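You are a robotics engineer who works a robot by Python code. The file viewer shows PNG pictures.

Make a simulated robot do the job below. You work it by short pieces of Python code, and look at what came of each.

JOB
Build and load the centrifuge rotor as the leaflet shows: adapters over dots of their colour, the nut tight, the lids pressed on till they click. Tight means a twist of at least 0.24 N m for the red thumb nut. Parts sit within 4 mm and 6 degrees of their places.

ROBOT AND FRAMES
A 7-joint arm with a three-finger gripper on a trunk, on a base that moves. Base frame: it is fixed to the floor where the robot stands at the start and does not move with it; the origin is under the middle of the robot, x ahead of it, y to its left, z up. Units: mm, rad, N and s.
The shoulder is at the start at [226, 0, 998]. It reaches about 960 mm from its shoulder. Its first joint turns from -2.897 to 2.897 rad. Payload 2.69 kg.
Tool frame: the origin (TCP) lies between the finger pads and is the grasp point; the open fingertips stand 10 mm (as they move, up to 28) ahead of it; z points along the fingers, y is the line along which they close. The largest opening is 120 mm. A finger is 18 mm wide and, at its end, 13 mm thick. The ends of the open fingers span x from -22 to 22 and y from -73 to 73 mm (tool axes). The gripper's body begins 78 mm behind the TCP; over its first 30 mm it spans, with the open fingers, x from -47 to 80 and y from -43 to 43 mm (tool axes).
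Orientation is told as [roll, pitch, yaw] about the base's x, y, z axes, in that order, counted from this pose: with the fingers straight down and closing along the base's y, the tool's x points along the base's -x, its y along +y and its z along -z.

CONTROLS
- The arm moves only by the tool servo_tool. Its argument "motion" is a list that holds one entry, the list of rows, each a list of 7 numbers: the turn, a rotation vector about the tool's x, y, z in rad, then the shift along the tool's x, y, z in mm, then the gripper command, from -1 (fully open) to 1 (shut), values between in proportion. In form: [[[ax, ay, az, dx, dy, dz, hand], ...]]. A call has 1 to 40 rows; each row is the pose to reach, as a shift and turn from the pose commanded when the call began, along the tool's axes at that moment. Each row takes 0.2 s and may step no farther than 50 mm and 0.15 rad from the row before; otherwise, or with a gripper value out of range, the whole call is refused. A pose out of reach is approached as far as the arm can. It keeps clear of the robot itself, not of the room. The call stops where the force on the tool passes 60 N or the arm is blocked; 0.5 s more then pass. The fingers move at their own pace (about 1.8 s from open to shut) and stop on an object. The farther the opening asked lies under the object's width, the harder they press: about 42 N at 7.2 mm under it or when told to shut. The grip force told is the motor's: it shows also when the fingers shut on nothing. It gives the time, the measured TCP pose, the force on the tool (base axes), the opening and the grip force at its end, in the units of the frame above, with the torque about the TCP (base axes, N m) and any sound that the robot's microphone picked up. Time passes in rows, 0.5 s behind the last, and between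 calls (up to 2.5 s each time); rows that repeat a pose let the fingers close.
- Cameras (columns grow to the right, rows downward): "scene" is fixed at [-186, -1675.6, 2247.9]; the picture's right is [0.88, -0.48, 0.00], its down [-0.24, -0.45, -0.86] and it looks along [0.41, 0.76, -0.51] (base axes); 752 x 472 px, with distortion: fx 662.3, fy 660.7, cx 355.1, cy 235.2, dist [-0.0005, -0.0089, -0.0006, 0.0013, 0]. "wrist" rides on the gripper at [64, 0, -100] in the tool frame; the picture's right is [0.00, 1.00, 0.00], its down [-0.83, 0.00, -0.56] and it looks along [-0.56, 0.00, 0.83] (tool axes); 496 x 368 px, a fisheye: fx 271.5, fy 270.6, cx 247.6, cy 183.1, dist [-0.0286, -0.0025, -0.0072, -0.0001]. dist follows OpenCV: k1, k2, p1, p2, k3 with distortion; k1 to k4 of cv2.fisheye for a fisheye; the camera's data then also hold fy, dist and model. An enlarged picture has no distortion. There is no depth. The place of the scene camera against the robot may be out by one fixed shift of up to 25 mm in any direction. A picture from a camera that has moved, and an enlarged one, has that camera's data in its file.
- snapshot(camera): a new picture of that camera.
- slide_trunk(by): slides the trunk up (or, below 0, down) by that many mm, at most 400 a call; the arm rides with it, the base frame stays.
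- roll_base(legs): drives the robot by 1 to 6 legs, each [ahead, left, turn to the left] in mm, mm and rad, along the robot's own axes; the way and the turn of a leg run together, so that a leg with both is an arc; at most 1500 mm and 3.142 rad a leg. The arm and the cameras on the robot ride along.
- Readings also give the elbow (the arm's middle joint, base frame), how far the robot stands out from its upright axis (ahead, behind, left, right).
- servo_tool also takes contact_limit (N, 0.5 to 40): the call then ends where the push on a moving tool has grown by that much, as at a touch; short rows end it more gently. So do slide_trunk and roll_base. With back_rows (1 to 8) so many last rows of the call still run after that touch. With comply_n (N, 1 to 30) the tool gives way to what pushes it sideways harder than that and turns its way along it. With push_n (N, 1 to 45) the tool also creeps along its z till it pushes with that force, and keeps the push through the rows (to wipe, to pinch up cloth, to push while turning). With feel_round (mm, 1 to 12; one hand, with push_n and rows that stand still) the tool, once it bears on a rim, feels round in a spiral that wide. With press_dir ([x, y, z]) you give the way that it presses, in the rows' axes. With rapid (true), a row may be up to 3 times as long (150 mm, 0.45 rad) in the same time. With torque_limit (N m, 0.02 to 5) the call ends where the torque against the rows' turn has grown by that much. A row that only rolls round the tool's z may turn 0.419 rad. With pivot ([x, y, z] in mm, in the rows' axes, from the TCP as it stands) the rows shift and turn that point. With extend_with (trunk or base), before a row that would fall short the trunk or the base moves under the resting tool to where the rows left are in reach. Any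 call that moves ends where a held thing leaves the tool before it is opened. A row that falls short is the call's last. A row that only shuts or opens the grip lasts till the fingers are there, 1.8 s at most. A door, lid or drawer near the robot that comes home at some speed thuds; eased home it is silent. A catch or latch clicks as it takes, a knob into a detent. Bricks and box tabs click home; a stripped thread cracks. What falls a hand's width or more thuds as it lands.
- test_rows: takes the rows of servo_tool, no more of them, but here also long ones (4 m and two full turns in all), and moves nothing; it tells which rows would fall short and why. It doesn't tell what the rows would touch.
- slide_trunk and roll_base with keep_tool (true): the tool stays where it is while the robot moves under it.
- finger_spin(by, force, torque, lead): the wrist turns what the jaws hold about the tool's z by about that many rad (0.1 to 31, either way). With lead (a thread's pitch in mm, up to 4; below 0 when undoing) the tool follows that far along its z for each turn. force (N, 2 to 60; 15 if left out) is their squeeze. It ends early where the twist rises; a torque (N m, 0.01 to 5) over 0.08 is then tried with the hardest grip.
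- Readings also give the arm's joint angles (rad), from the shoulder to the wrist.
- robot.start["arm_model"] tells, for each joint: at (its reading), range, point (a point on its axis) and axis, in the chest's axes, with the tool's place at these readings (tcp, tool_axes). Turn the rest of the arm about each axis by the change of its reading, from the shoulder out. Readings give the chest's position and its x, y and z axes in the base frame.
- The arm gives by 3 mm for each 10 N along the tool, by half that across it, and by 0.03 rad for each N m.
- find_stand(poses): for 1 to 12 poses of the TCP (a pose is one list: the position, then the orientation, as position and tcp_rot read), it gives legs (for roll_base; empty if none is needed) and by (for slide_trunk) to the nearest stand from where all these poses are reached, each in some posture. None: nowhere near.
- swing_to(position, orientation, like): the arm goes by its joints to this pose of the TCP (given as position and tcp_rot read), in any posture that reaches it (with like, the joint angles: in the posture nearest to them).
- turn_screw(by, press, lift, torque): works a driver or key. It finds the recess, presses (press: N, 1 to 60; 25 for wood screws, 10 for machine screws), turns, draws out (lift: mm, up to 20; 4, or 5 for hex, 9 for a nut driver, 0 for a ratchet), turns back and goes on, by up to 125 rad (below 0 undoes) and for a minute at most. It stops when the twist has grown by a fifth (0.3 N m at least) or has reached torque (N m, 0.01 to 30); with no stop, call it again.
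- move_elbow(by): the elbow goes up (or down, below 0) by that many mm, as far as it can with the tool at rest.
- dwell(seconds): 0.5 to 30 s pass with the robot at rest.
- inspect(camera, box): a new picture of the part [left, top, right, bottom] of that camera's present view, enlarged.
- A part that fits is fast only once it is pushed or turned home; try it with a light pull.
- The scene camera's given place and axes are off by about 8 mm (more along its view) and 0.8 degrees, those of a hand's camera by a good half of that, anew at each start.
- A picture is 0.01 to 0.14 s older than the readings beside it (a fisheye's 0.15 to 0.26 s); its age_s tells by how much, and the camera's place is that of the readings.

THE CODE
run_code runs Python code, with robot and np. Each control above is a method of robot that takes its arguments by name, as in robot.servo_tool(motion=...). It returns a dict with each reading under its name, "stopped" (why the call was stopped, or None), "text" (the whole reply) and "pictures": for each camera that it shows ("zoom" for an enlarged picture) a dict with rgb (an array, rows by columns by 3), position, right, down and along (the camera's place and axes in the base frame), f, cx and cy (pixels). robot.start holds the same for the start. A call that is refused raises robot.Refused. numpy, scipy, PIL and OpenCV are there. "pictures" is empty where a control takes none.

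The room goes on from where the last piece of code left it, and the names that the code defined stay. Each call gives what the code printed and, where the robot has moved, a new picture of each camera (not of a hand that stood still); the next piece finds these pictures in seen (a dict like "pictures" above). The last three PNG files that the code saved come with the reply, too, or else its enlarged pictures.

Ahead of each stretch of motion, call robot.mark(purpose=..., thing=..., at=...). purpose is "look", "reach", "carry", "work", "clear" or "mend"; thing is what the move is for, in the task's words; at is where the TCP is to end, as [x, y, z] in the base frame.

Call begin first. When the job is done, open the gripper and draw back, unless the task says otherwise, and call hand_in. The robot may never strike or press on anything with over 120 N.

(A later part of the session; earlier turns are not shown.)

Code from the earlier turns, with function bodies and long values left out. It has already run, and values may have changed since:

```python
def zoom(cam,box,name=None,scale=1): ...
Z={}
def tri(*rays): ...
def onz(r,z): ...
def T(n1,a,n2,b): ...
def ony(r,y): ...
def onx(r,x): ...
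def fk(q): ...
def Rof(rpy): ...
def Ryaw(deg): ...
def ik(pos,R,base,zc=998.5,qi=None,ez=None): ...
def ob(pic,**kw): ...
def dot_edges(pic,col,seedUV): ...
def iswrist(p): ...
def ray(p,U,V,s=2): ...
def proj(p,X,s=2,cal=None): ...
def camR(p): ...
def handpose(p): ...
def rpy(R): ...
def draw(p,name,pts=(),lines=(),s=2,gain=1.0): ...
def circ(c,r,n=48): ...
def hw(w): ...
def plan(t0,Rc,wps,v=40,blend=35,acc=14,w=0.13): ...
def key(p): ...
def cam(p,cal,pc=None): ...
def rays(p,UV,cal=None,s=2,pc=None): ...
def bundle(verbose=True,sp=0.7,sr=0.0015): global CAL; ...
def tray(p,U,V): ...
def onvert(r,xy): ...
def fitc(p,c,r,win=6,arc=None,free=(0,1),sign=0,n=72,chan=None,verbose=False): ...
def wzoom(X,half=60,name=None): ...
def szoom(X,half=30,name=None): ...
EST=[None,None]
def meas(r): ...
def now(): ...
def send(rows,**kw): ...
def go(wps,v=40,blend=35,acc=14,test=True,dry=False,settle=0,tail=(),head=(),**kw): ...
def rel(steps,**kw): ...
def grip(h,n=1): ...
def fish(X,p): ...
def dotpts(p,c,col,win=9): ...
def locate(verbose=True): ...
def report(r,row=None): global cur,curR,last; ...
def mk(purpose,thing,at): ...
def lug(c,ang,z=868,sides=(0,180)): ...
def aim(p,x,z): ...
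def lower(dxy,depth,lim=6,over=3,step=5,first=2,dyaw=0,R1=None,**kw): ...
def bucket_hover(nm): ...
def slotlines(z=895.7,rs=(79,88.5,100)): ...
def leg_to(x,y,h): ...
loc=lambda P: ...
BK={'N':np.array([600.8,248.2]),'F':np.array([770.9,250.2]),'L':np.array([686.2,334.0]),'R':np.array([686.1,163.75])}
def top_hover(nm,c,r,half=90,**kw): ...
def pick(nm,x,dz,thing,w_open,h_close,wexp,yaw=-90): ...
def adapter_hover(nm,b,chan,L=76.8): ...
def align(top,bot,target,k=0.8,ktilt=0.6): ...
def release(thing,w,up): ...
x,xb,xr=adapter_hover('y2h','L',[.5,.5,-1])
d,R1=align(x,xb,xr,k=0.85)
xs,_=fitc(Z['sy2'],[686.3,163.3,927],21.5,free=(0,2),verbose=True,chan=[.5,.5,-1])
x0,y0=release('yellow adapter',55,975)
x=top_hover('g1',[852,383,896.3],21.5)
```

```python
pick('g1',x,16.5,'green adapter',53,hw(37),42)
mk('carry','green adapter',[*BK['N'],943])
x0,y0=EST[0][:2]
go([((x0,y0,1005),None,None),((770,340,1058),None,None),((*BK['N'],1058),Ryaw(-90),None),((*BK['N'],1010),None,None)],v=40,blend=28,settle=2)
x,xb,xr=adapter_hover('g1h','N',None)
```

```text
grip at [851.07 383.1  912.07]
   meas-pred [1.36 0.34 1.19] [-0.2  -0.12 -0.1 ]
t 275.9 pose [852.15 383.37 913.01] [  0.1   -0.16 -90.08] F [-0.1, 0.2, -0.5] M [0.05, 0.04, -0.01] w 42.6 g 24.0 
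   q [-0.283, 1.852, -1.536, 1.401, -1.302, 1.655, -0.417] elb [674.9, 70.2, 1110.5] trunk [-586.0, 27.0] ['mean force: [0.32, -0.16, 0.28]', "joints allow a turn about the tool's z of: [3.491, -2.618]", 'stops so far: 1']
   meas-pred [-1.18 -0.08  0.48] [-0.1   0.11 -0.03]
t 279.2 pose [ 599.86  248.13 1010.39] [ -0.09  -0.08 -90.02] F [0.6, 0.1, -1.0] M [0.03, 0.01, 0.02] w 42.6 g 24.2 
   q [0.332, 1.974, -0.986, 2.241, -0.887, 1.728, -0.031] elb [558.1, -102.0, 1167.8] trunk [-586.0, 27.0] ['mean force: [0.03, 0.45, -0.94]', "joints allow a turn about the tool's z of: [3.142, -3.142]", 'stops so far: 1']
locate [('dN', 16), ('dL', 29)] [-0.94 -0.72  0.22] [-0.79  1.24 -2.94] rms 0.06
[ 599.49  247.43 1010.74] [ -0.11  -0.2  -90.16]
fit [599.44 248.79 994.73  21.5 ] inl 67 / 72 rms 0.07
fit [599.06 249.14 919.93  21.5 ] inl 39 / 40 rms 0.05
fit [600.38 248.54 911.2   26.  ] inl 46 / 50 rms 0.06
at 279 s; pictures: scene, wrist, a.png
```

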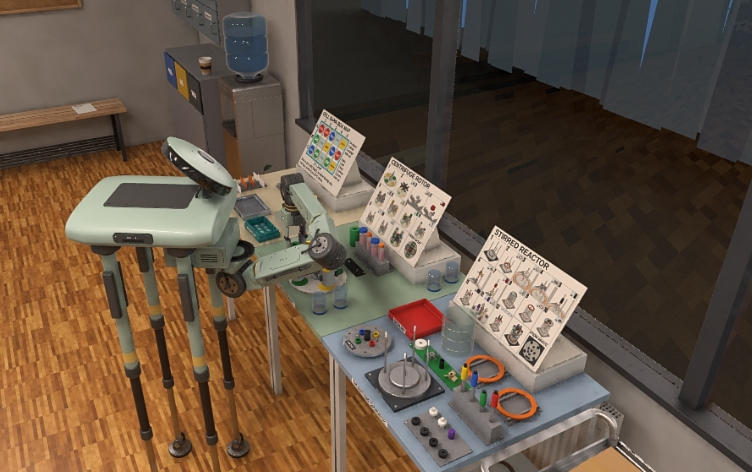

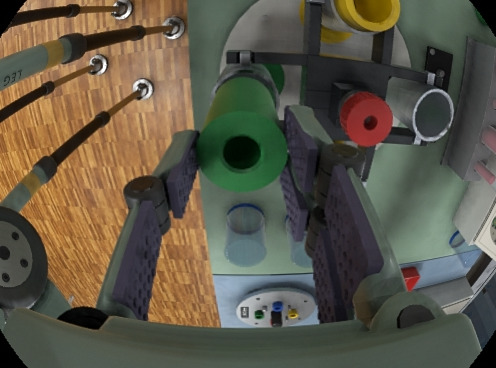

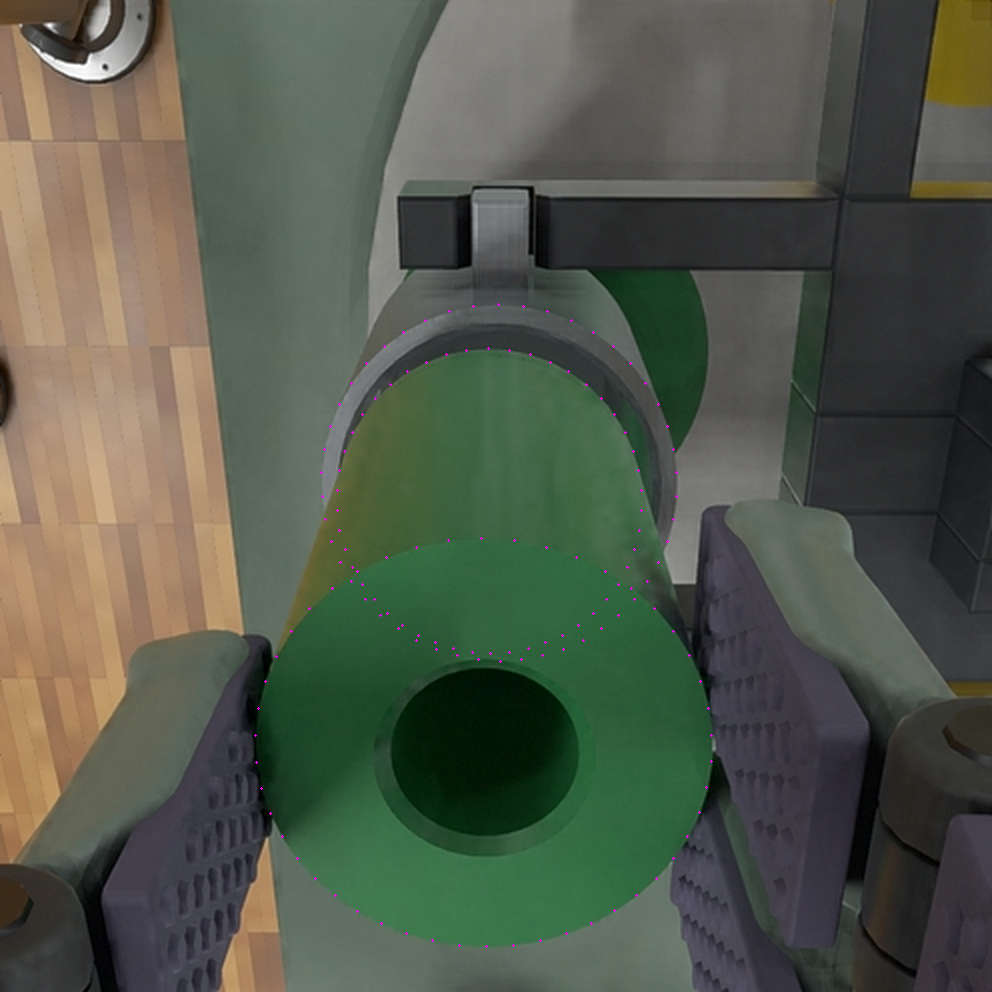

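```python
d,R1=align(x,xb,xr,k=0.8)
mk('carry','green adapter',[*BK['N'],943])
dep=x[2]-927.3;z0=EST[0][2]
r=lower(d,dep,lim=5,R1=R1,first=2)
assert abs(z0-EST[0][2]-dep)<2.5
x0,y0=release('green adapter',55,985)
mk('reach','green adapter',[929,401.2,913])
go([((x0,y0,995),None,None),((925,400,985),Ryaw(-90),None),((929,401.2,940),None,None)],v=40,blend=30,settle=2)
x=top_hover('g2',[929,401.2,896.3],21.5)
```

```text
tilt deg 0.39 shift [ 0.78 -0.23]
t 283.4 pose [601.39 247.92 944.2 ] [ -0.13  -0.07 -90.02] F [0.4, 0.3, -0.1] M [0.01, 0.01, 0.01] w 42.6 g 24.6 
   q [0.335, 1.911, -1.129, 2.36, -1.019, 1.62, -0.003] elb [567.1, -110.6, 1140.4] trunk [-586.0, 27.0] ["joints allow a turn about the tool's z of: [3.142, -3.142]", 'stops so far: 1', "stopped in row 18: the force on the tool changed by as much as was asked; the commanded pose now lies on the row's line, as far along as the tool got"]
went down 66.54378138822676 of 67.42695233532379
   meas-pred [ 0.12 -0.76 -1.18] [ 0.03 -0.02 -0.07]
t 283.9 pose [601.45 247.54 943.61] [ -0.12  -0.06 -90.05] F [-0.4, -0.2, 0.5] M [-0.03, 0.01, 0.01] w 54.5 g 0.0 
   q [0.335, 1.911, -1.129, 2.358, -1.021, 1.621, -0.007] elb [571.1, -111.2, 1142.4] trunk [-586.0, 27.0] ['mean force: [0.07, -0.12, 0.45]', "joints allow a turn about the tool's z of: [3.142, -3.142]", 'stops so far: 1']
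   meas-pred [0.47 1.04 0.54] [-0.06  0.18 -0.05]
t 287.2 pose [929.37 402.03 940.43] [ -0.14  -0.05 -90.04] F [-1.2, 0.0, 0.1] M [0.01, 0.01, -0.01] w 54.5 g 0.1 
   q [-0.511, 1.857, -1.588, 0.908, -1.332, 1.735, -0.682] elb [675.6, 148.2, 1108.9] trunk [-586.0, 27.0] ['mean force: [-0.26, -0.2, -0.42]', "joints allow a turn about the tool's z of: [3.665, -2.269]", 'stops so far: 1']
fit [930.51 401.34 896.6   21.5 ] inl 70 / 72 rms 0.04
hand [929.83 401.58 940.88]
at 287 s; pictures: scene, wrist, a.png
```

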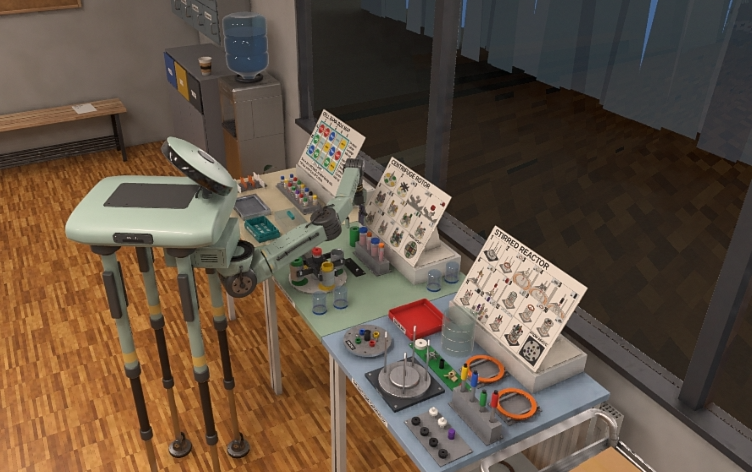

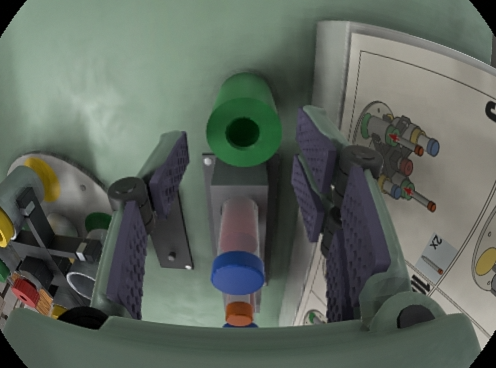

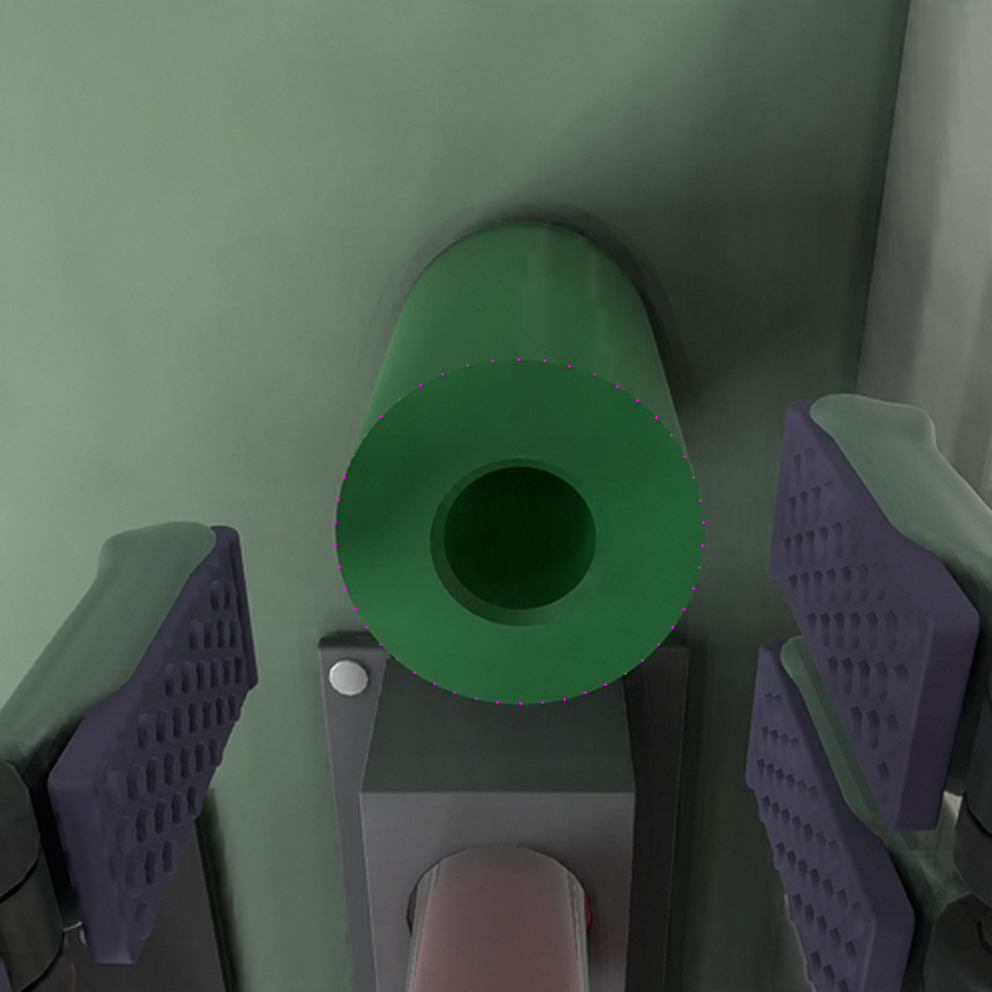

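```python
Z['g2t']=zoom('wrist',[180,190,300,330],'b.png',2)
pick('g2',x,16.5,'green adapter',53,hw(37),42)
mk('carry','green adapter',[*BK['F'],943])
x0,y0=EST[0][:2]
go([((x0-2,y0,965),None,None),((835,350,1028),None,None),((*BK['F'],1032),Ryaw(-90),None),((*BK['F'],1010),None,None)],v=40,blend=35,settle=2)
x,xb,xr=adapter_hover('g2h','F',None)
```

```text
grip at [929.92 401.84 912.66]
   meas-pred [-0.89  0.4   0.71] [ 0.17 -0.14  0.18]
t 289.3 pose [929.2  402.16 913.22] [  0.11   0.13 -89.85] F [-0.1, 0.1, 0.1] M [0.02, 0.0, -0.02] w 42.0 g 24.1 
   q [-0.485, 1.822, -1.599, 0.967, -1.347, 1.686, -0.661] elb [683.5, 143.9, 1094.5] trunk [-586.0, 27.0] ['mean force: [0.1, -0.03, 0.17]', "joints allow a turn about the tool's z of: [3.665, -2.269]", 'stops so far: 1']
   meas-pred [ 0.09 -0.99 -0.58] [-0.11 -0.31  0.14]
t 292.0 pose [ 770.97  249.41 1009.53] [  0.25  -0.09 -89.89] F [0.3, 0.1, -0.6] M [0.03, 0.0, -0.01] w 42.0 g 24.3 
   q [0.159, 1.974, -1.267, 1.766, -1.114, 1.766, -0.408] elb [604.1, -59.1, 1160.5] trunk [-586.0, 27.0] ['mean force: [0.23, 0.24, -0.69]', "joints allow a turn about the tool's z of: [3.491, -2.618]", 'stops so far: 1']
locate [('dL', 16), ('dR', 6)] [-1.48 -0.1   0.36] [-0.48  2.16 -0.56] rms 0.02
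[ 770.45  249.07 1009.82] [  0.21  -0.14 -89.85]
fit [770.51 248.81 993.86  21.5 ] inl 48 / 72 rms 0.05
fit [770.41 248.62 919.06  21.5 ] inl 39 / 39 rms 0.07
fit [771.26 250.02 911.2   26.  ] inl 40 / 50 rms 0.05
at 292 s; pictures: scene, wrist, b.png, a.png
```

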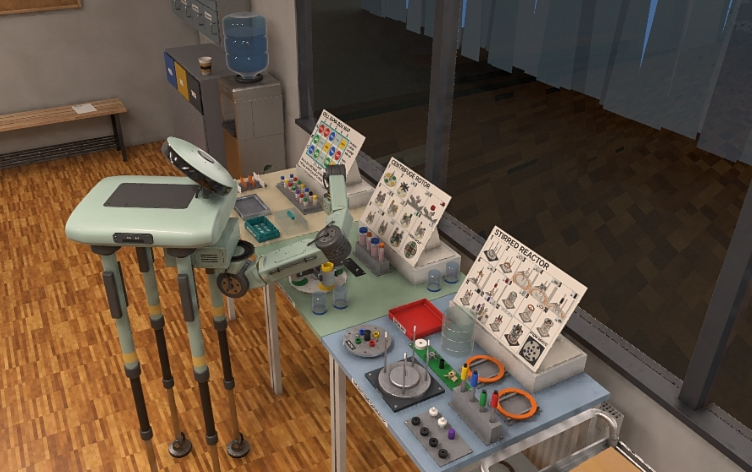

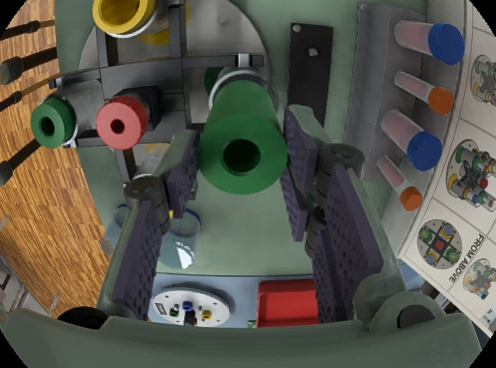

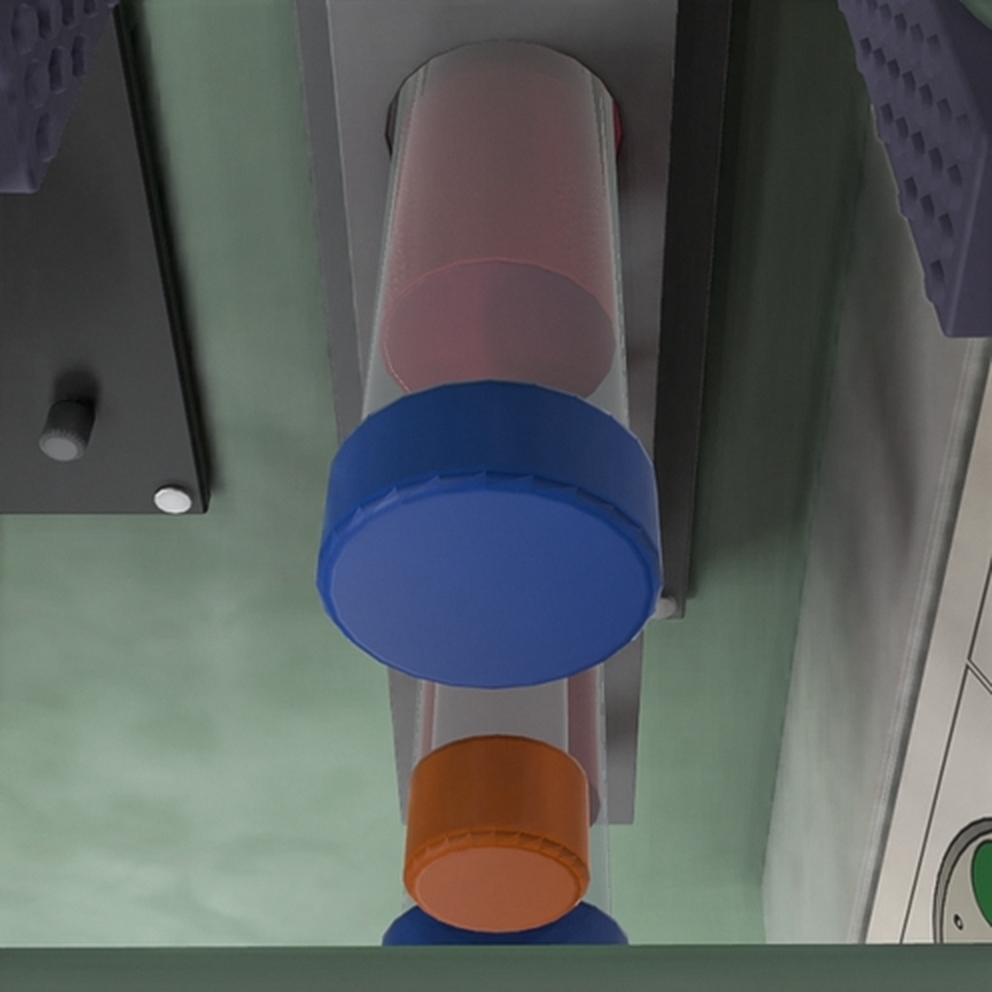

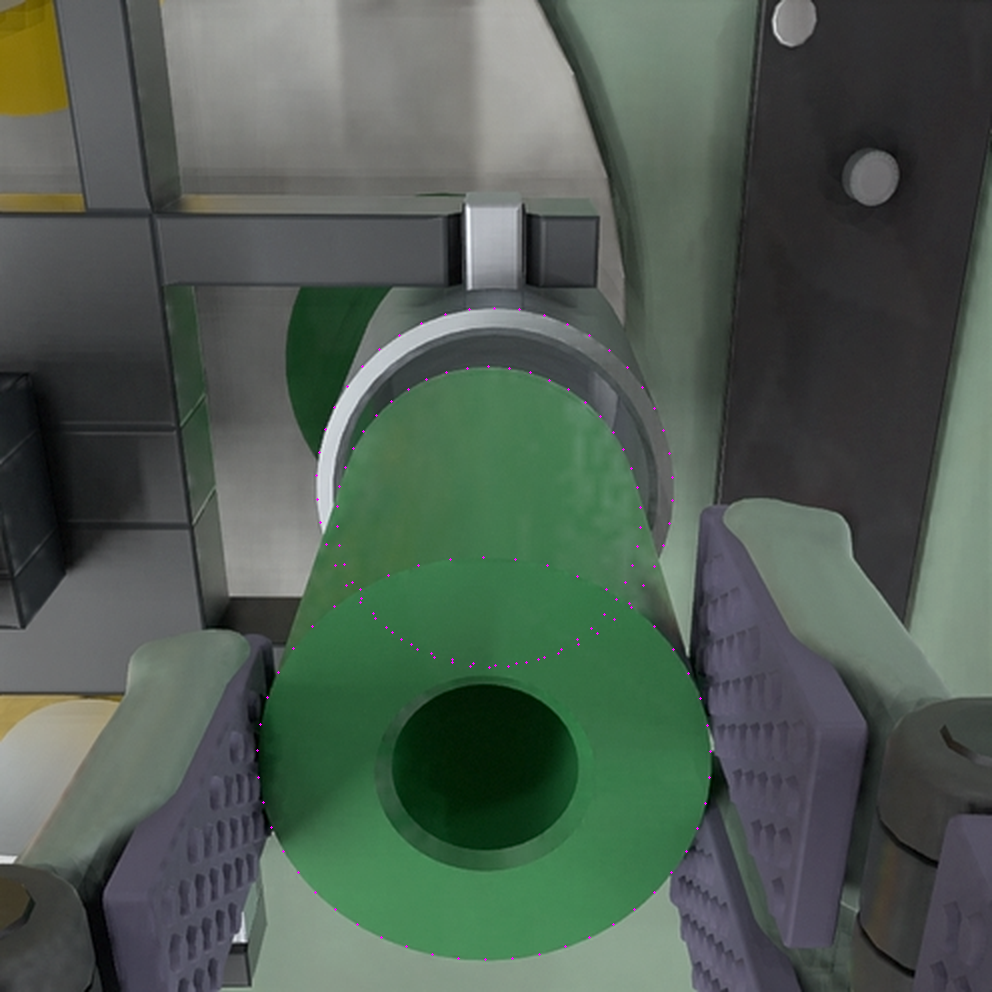

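```python
Z['tb']=zoom('wrist',[365,10,480,220],'b.png',2)
d,R1=align(x,xb,xr,k=0.8)
mk('carry','green adapter',[*BK['F'],943])
dep=x[2]-927.3;z0=EST[0][2]
r=lower(d,dep,lim=5,R1=R1,first=2)
TB={'b1':tri(ray(Z['w20t'],563,628),ray(Z['s_back'],845,218),ray(Z['w1_g'],582,668),ray(Z['g2t'],489,583)),
    'o1':tri(ray(Z['w20t'],394,644),ray(Z['s_back'],937,288),ray(Z['w1_g'],449,736),ray(Z['g2t'],498,884)),
    'b2':tri(ray(Z['w20t'],228,630),ray(Z['s_back'],1031,386),ray(Z['w1_g'],328,775)),
    'o2':tri(ray(Z['w_mid'],521,650),ray(Z['s_back'],1130,460),ray(Z['w1_g'],208,835))}
print(TB)
TB={k:v[0] for k,v in TB.items()}
for k,r_ in(('b1',17.5),('o1',11),('b2',17.5),('o2',11)):
    c=TB[k];print(k,[ (onvert(ray(Z['s_back'],*uv),c[:2])-c) for uv in {'b1':[(779,220),(910,220),(780,253),(786,290),(900,290)],'o1':[(896,290),(978,290),(897,326),(904,350),(968,350)],'b2':[(964,388),(1099,388)],'o2':[(1088,461),(1172,461)]}[k]])
print('rack top',T('w20t',(648,392),'s_back',(720,425)))
```

```text
tilt deg 0.16 shift [0.61 0.98]
t 296.1 pose [771.64 250.96 943.36] [  0.27  -0.11 -89.83] F [-0.7, -0.1, 0.1] M [-0.04, 0.01, -0.01] w 42.0 g 24.2 
   q [0.171, 1.897, -1.36, 1.868, -1.201, 1.669, -0.374] elb [606.3, -72.2, 1131.7] trunk [-586.0, 27.0] ["joints allow a turn about the tool's z of: [3.491, -2.618]", 'stops so far: 1', "stopped in row 18: the force on the tool changed by as much as was asked; the commanded pose now lies on the row's line, as far along as the tool got"]
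went down 66.45571124149387 of 66.55892610659407
{'b1': (array([925.61, 321.43, 935.89]), [1.1286144759071095, 0.7516612337342039, 0.24031526440324502, 1.1572105736147087]), 'o1': (array([925.77, 273.55, 940.26]), [0.9437647059434975, 0.5831464442639254, 0.20866152611269628, 1.3432992802052603]), 'b2': (array([925.  , 225.92, 936.32]), [0.6633938188279214, 0.4794082256564383, 0.19587090906231322]), 'o2': (array([925.3 , 177.87, 939.93]), [0.9504387391657101, 0.7799673318675591, 0.1919458010931277])}
b1 [array([-15.09,   8.29,   0.05]), array([14.09, -8.  ,  0.4 ]), array([-14.83,   8.14,  -9.66]), array([-13.42,   7.38, -20.59]), array([ 12.07,  -6.84, -20.28])]
o1 [array([-9.46,  5.35, -0.58]), array([ 8.44, -4.88, -0.23]), array([ -9.14,   5.18, -11.06]), array([ -7.54,   4.28, -18.05]), array([  6.48,  -3.74, -17.77])]
b2 [array([-14.29,   8.24,  -0.35]), array([14.58, -8.7 ,  0.44])]
o2 [array([-8.73,  5.2 ,  0.33]), array([ 8.84, -5.38,  0.96])]
rack top (array([902.95, 347.08, 868.01]), [0.00042622809821608355, 0.00042622809835582735])
at 296 s; pictures: scene, wrist, b.png
```

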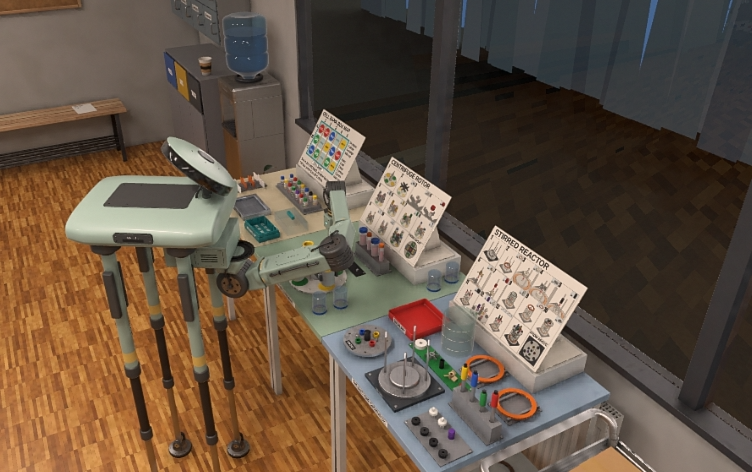

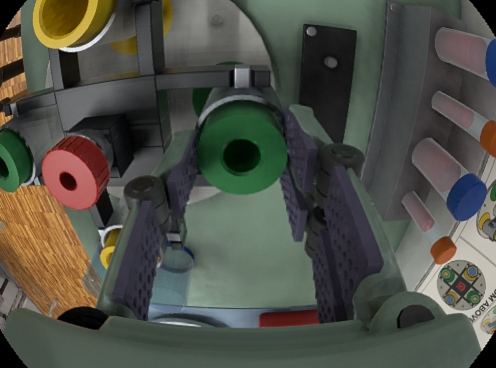

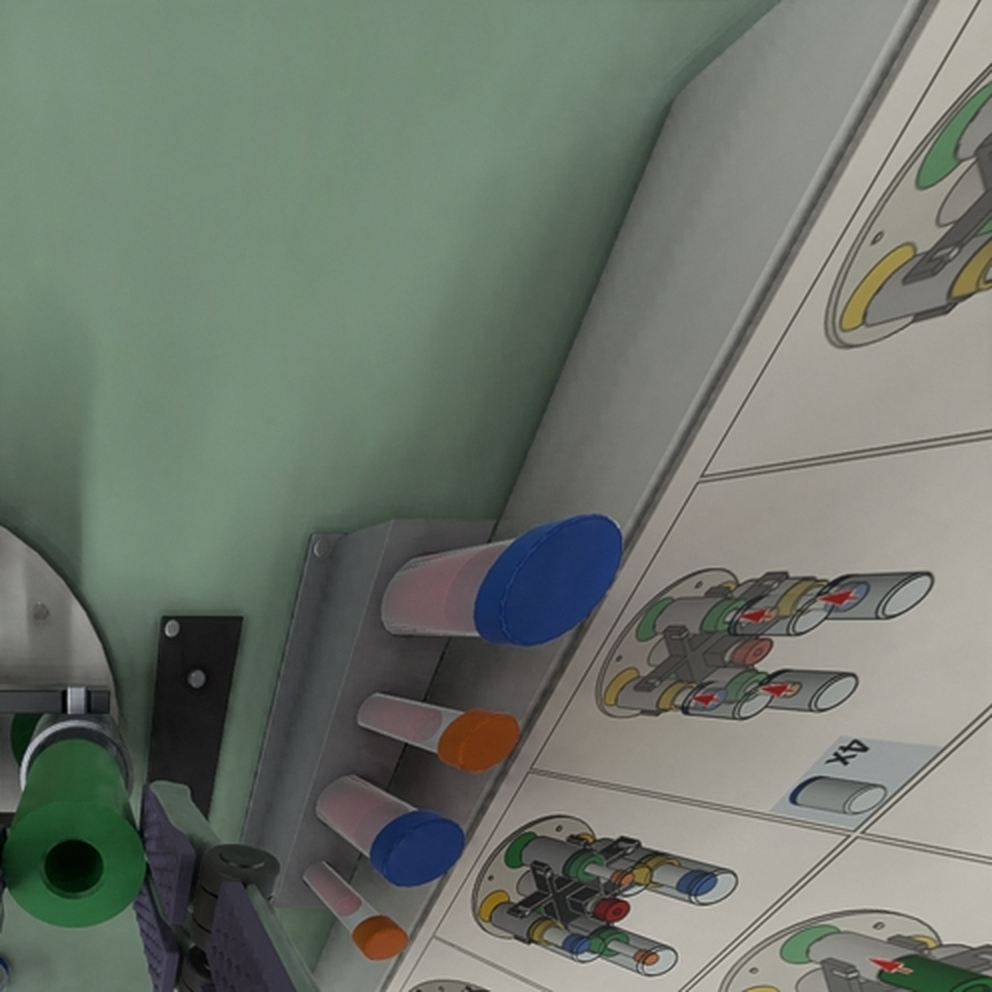

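```python
x0,y0=release('green adapter',55,990)
mk('reach','blue-capped tube',[925.6,321.6,950])
go([((x0,y0,995),None,hw(48)),((920,320,1005),Ryaw(-90),None),((925.6,321.6,980),None,None)],v=40,blend=25,settle=2)
def cap_fit(p,c,r,win=12,free=(0,1,2)):
    a0=-90
    x,_=fitc(p,c,r,free=(0,1),win=win,arc=[(a0-105,a0+105)])
    x,_=fitc(p,x[:3],r,free=free,verbose=True,win=4,arc=[(a0-105,a0+105)],n=120)
    return x
p=Z['tb1']=wzoom([925.6,321.6,930],80)
x=cap_fit(p,[925.6,321.6,935.5],16.7,free=(0,1,3));print(handpose(p)[0])
draw(p,'a.png',lines=[circ(x[:3],x[3]),circ(x[:3]-[0,0,10],x[3]),circ([x[0],x[1],868],14.5)])
```

```text
meas-pred [-0.05  0.   -0.  ] [-0.  0.  0.]
t 296.8 pose [771.62 250.96 943.36] [  0.27  -0.11 -89.83] F [-0.2, 0.4, -1.0] M [0.03, -0.03, 0.0] w 55.2 g 0.1 
   q [0.171, 1.897, -1.36, 1.868, -1.201, 1.669, -0.374] elb [606.3, -72.2, 1131.7] trunk [-586.0, 27.0] ['mean force: [0.01, -0.28, -0.02]', "joints allow a turn about the tool's z of: [3.491, -2.618]", 'stops so far: 1']
   meas-pred [0.02 0.45 0.06] [-0.03 -0.01  0.23]
t 299.1 pose [925.62 321.96 980.05] [  0.01  -0.02 -89.82] F [0.1, 0.5, -0.3] M [0.02, 0.0, -0.01] w 48.1 g 0.1 
   q [-0.307, 1.911, -1.515, 1.058, -1.299, 1.782, -0.721] elb [669.0, 81.1, 1132.5] trunk [-586.0, 27.0] ['mean force: [0.0, 0.12, 0.12]', "joints allow a turn about the tool's z of: [3.84, -2.269]", 'stops so far: 1']
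fit [926.74 321.6  935.5   16.99] inl 70 / 70 rms 0.08
[926.35 321.9  980.53]
at 299 s; pictures: scene, wrist, a.png
```

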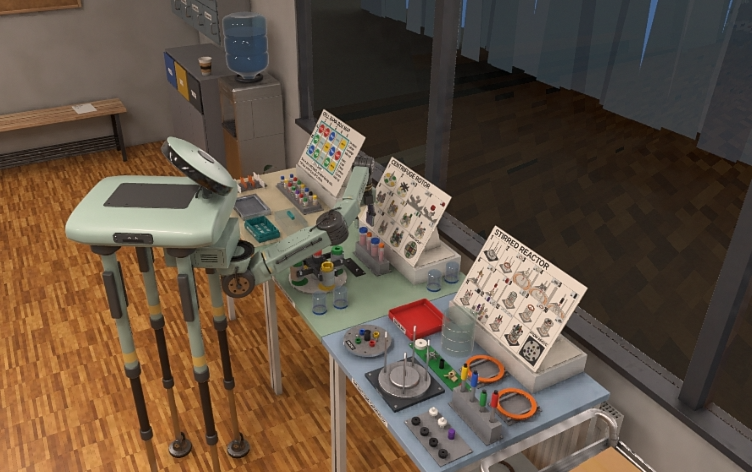

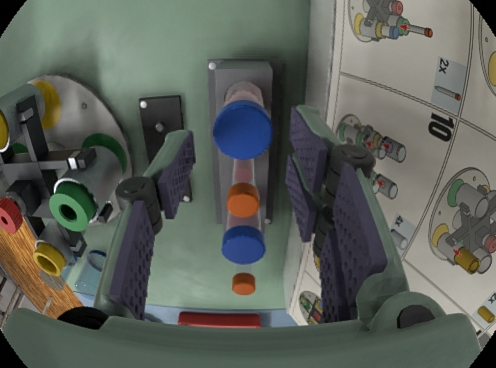

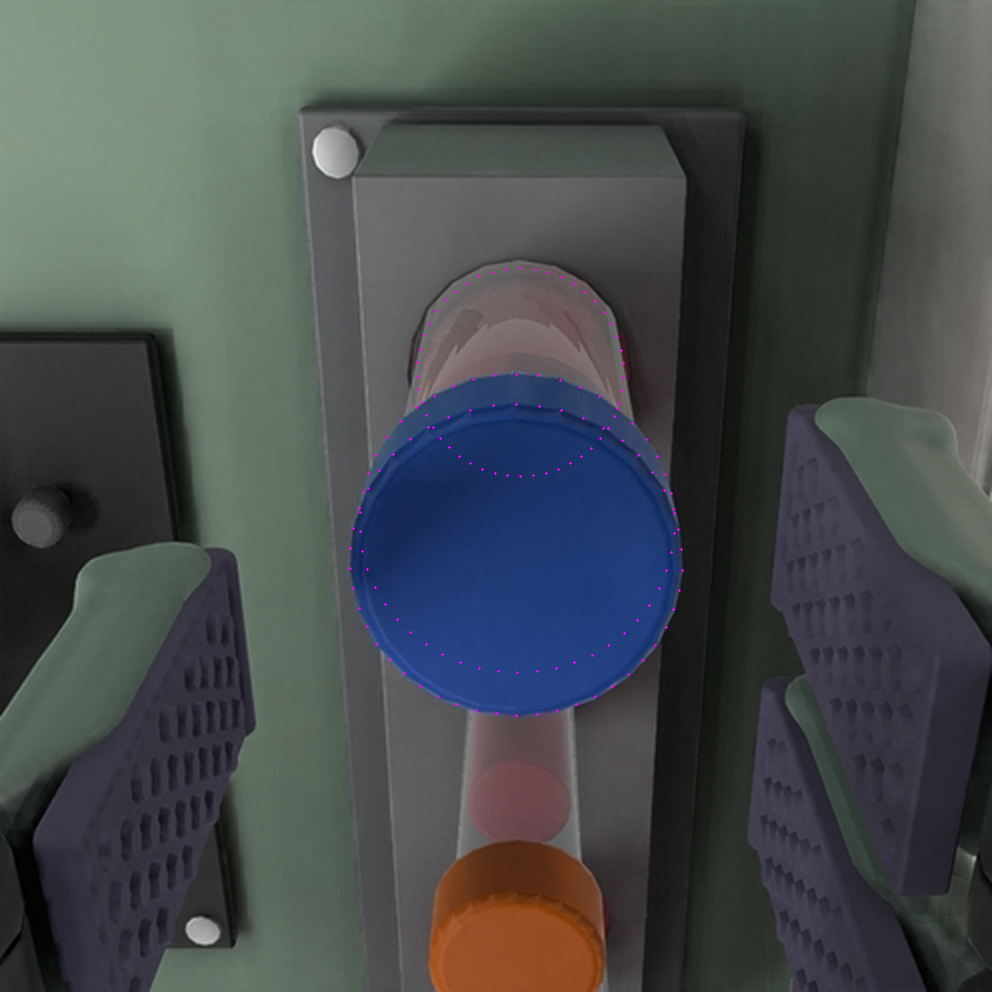

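```python
pick('tb1',x,10.5,'blue-capped tube',44,hw(28.5),33)
AD={'L':np.array([686.3,334.2]),'R':np.array([686.7,163.3]),'N':np.array([600.8,248.2]),'F':np.array([771.2,250.2])}
mk('carry','blue-capped tube',[*AD['L'],978])
x0,y0=EST[0][:2]
go([((x0,y0,1022),None,None),((810,330,1068),None,None),((*AD['L'],1072),Ryaw(-90),None),((*AD['L'],1058),None,None)],v=35,blend=22,settle=2)
t,R=locate();print(t,rpy(R));EST[:]=t,R
p=Z['tb1h']=zoom('wrist',[175,45,315,205])
x=cap_fit(p,[t[0],t[1],t[2]-10.5],16.95)
xr,_=fitc(p,[*AD['L'],927.6],21.5,free=(0,1),verbose=True,win=6,arc=[(10,170)],n=120)
draw(p,'a.png',lines=[circ(x[:3],x[3]),circ(xr[:3],xr[3]),circ(x[:3]-[0,0,97],14.5)],gain=1.2)
Z['stb']=szoom([*AD['L'],975],28,'b.png')
```

```text
grip at [925.93 321.72 945.52]
   meas-pred [ 0.54 -0.07 -0.44] [-0.08 -0.04 -0.23]
t 301.5 pose [926.36 321.67 945.17] [  0.04  -0.07 -90.19] F [0.4, 0.1, 0.4] M [-0.02, 0.0, 0.02] w 32.4 g 16.0 
   q [-0.281, 1.868, -1.536, 1.124, -1.319, 1.728, -0.684] elb [671.6, 71.7, 1114.5] trunk [-586.0, 27.0] ['mean force: [0.22, -0.03, 0.11]', "joints allow a turn about the tool's z of: [3.84, -2.269]", 'stops so far: 1']
   meas-pred [-0.64 -0.56  1.21] [0.19 0.02 0.2 ]
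t 304.4 pose [ 685.79  333.75 1058.97] [ -0.02   0.16 -89.84] F [0.9, 0.1, -0.7] M [0.01, 0.02, 0.02] w 32.4 g 15.8 
   q [-0.014, 2.035, -1.134, 1.817, -0.993, 1.827, -0.11] elb [617.1, -4.0, 1181.5] trunk [-586.0, 27.0] ['mean force: [-0.4, 0.19, -0.66]', "joints allow a turn about the tool's z of: [3.142, -2.967]", 'stops so far: 1']
locate [('dN', 19), ('dF', 13), ('dL', 30)] [-0.78 -1.01 -1.77] [-1.22  0.58 -1.26] rms 0.69
[ 685.81  332.65 1058.03] [ -0.07   0.09 -89.89]
fit [ 685.77  333.33 1050.09   16.95] inl 59 / 70 rms 0.09
fit [687.33 333.53 927.6   21.5 ] inl 47 / 53 rms 0.09
at 304 s; pictures: scene, wrist, a.png, b.png
```

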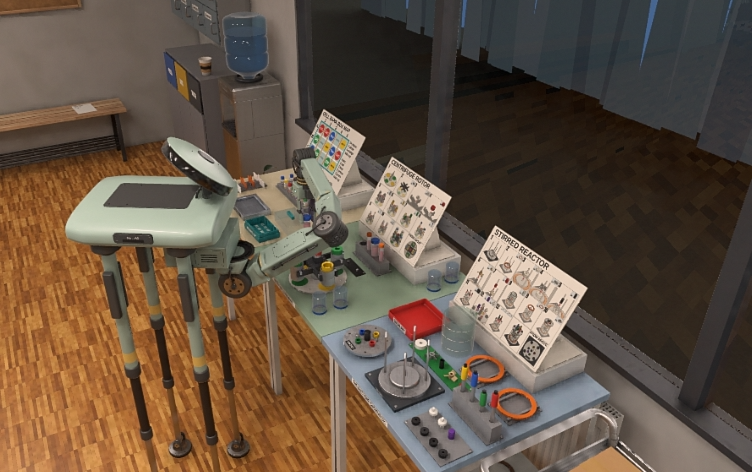

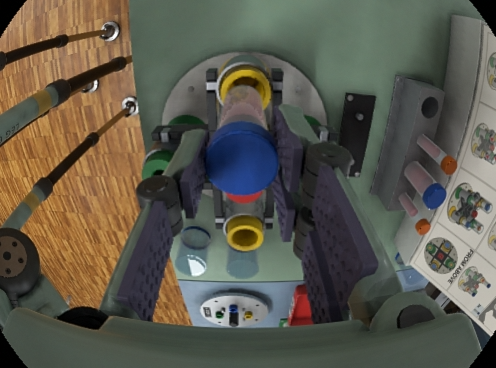

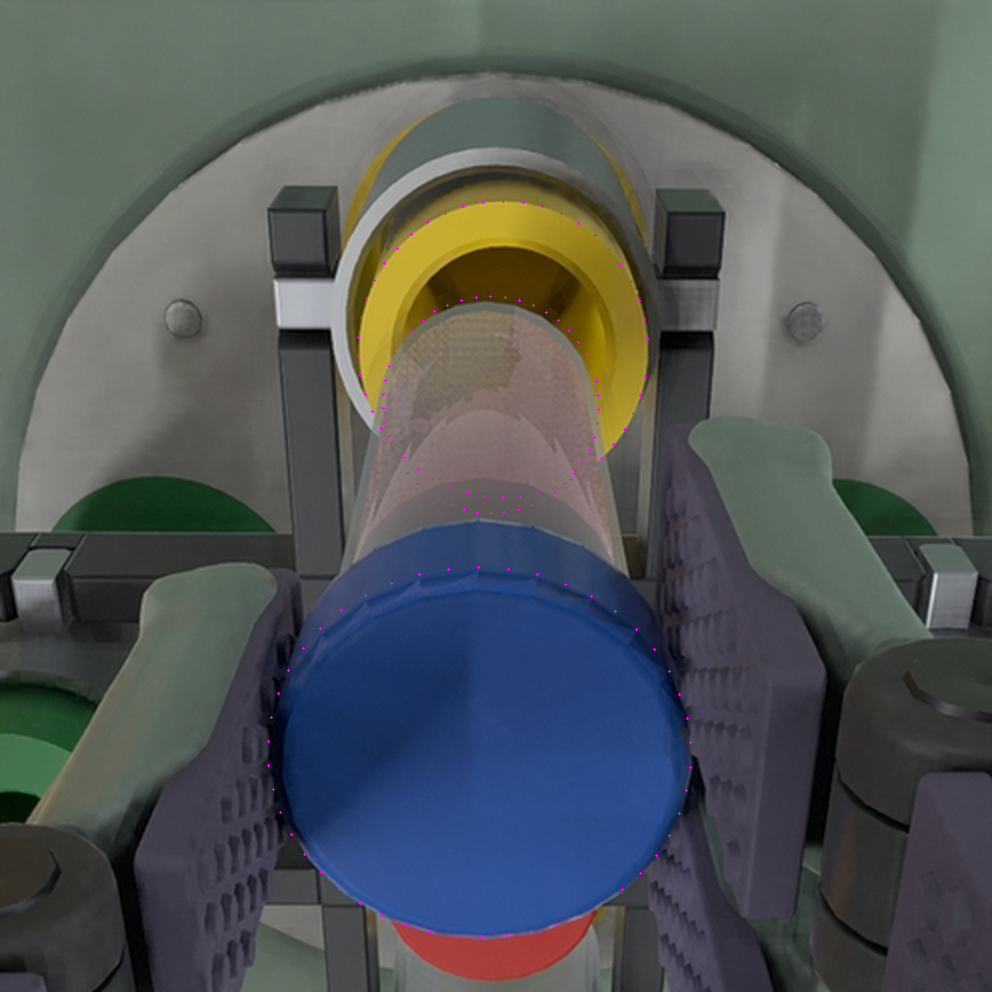

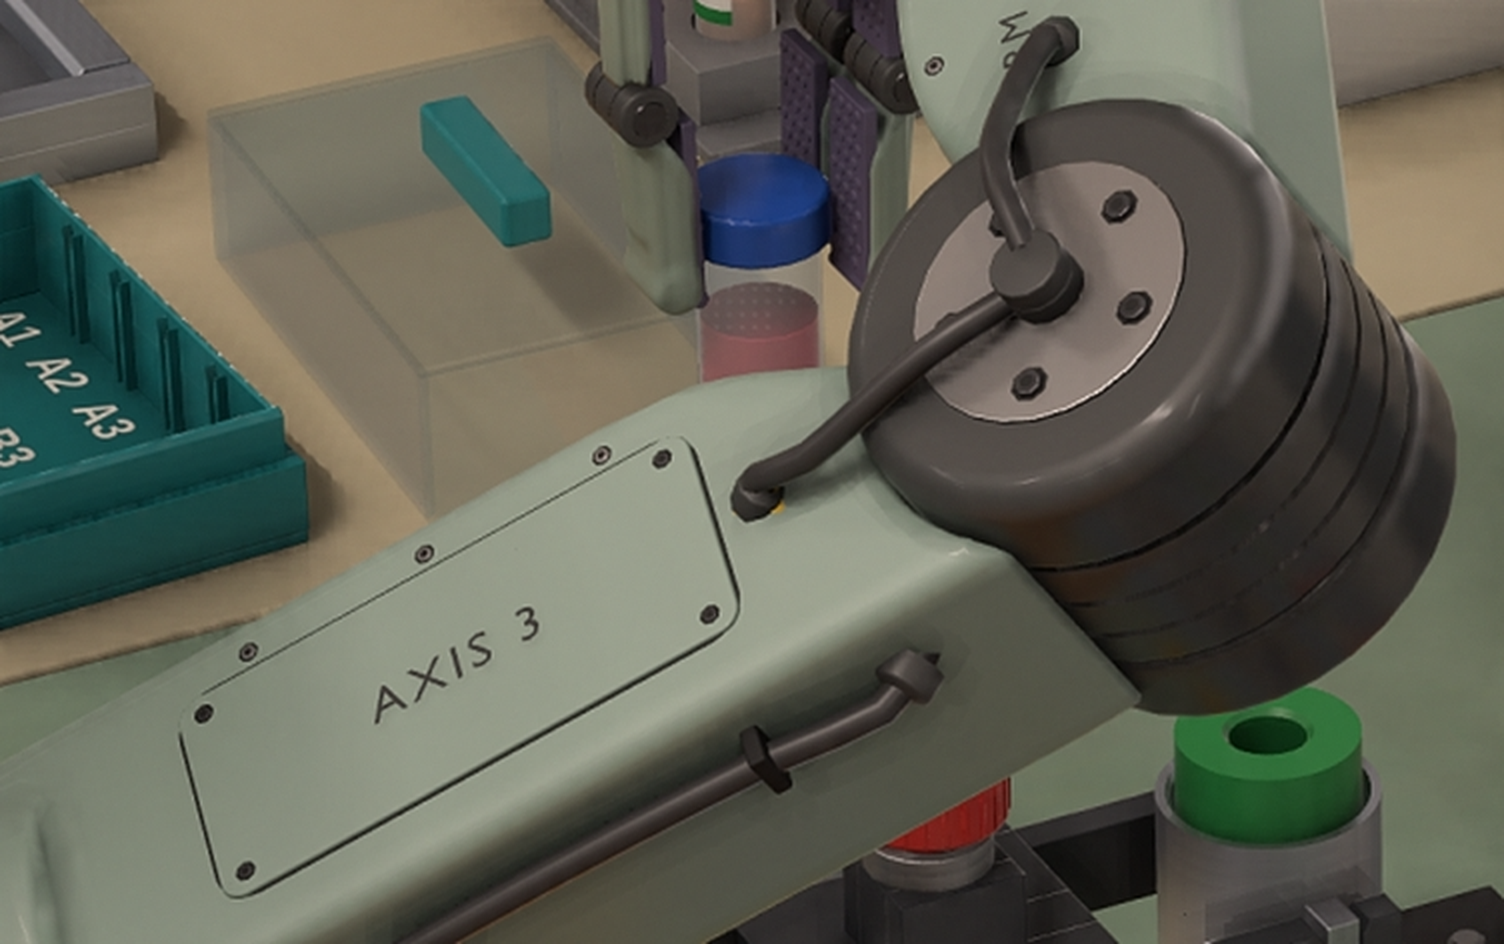

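```python
mk('carry','blue-capped tube',[*AD['L'],978])
r=lower(0.85*(xr[:2]-x[:2]),80,lim=4,over=10,first=3)
p=Z['tb1s']=zoom('wrist',[175,45,315,205],'a.png',2)
```

```text
t 309.2 pose [687.94 334.32 976.69] [  0.     0.18 -89.82] F [0.6, -0.1, 0.6] M [-0.03, 0.0, 0.01] w 32.4 g 16.2 
   q [0.005, 1.943, -1.25, 1.965, -1.103, 1.7, -0.072] elb [630.4, -19.4, 1147.9] trunk [-585.0, 28.0] ["joints allow a turn about the tool's z of: [3.142, -2.967]", 'stops so far: 1', "stopped in row 21: the force on the tool changed by as much as was asked; the commanded pose now lies on the row's line, as far along as the tool got"]
went down 81.33486621319537 of 80
at 309 s; pictures: scene, wrist, a.png
```

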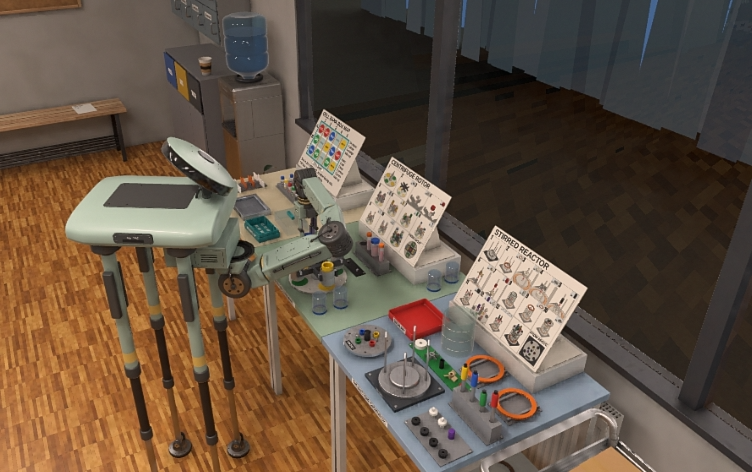

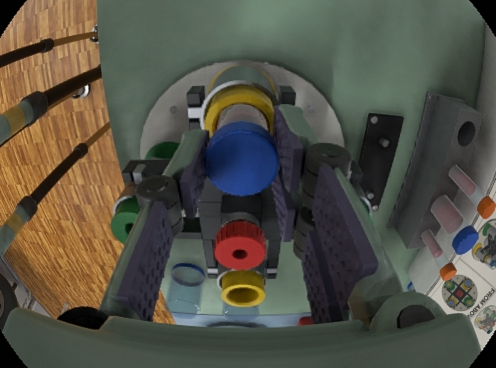

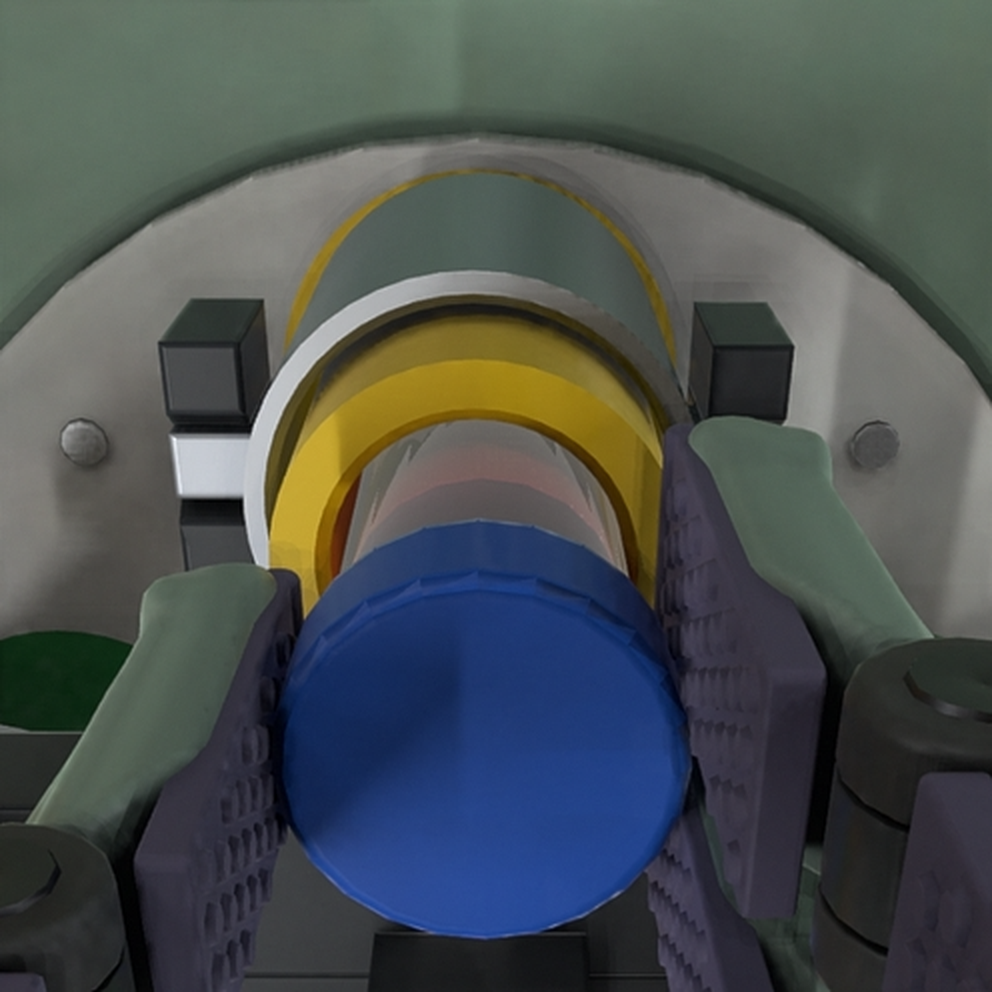

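```python
x0,y0=release('blue-capped tube',45,1010)
mk('reach','blue-capped tube',[925.4,225.9,946])
go([((x0,y0,1022),None,hw(47)),((920,228,1008),Ryaw(-90),None),((925.4,225.9,980),None,None)],v=40,blend=25,settle=2)
p=Z['tb2']=wzoom([925.4,225.9,930],80)
x=cap_fit(p,[925.4,225.9,935.5],16.7,free=(0,1,3));print(handpose(p)[0])
draw(p,'a.png',lines=[circ(x[:3],x[3]),circ([x[0],x[1],868],14.5)])
```

```text
meas-pred [-0.05  0.05  0.  ] [-0. -0.  0.]
t 310.0 pose [687.91 334.35 976.69] [  0.     0.18 -89.82] F [0.1, 0.5, -0.8] M [0.0, 0.0, 0.0] w 45.5 g 0.0 
   q [0.005, 1.943, -1.25, 1.965, -1.103, 1.7, -0.072] elb [630.4, -19.4, 1147.9] trunk [-585.0, 28.0] ['mean force: [-0.28, -0.09, 0.02]', "joints allow a turn about the tool's z of: [3.142, -2.967]", 'stops so far: 1']
   meas-pred [-0.47 -0.92 -0.26] [ 0.14  0.13 -0.22]
t 313.0 pose [925.02 225.17 979.8 ] [ -0.1    0.11 -90.18] F [-0.3, 0.4, 0.5] M [0.01, 0.01, -0.01] w 46.2 g 0.1 
   q [-0.084, 1.868, -1.415, 1.194, -1.342, 1.82, -0.785] elb [651.2, 4.4, 1119.1] trunk [-585.0, 28.0] ['mean force: [0.03, 0.04, 0.05]', "joints allow a turn about the tool's z of: [3.84, -2.094]", 'stops so far: 1']
fit [926.84 226.27 935.5   17.05] inl 69 / 70 rms 0.08
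[925.96 225.27 980.09]
at 313 s; pictures: scene, wrist, a.png
```

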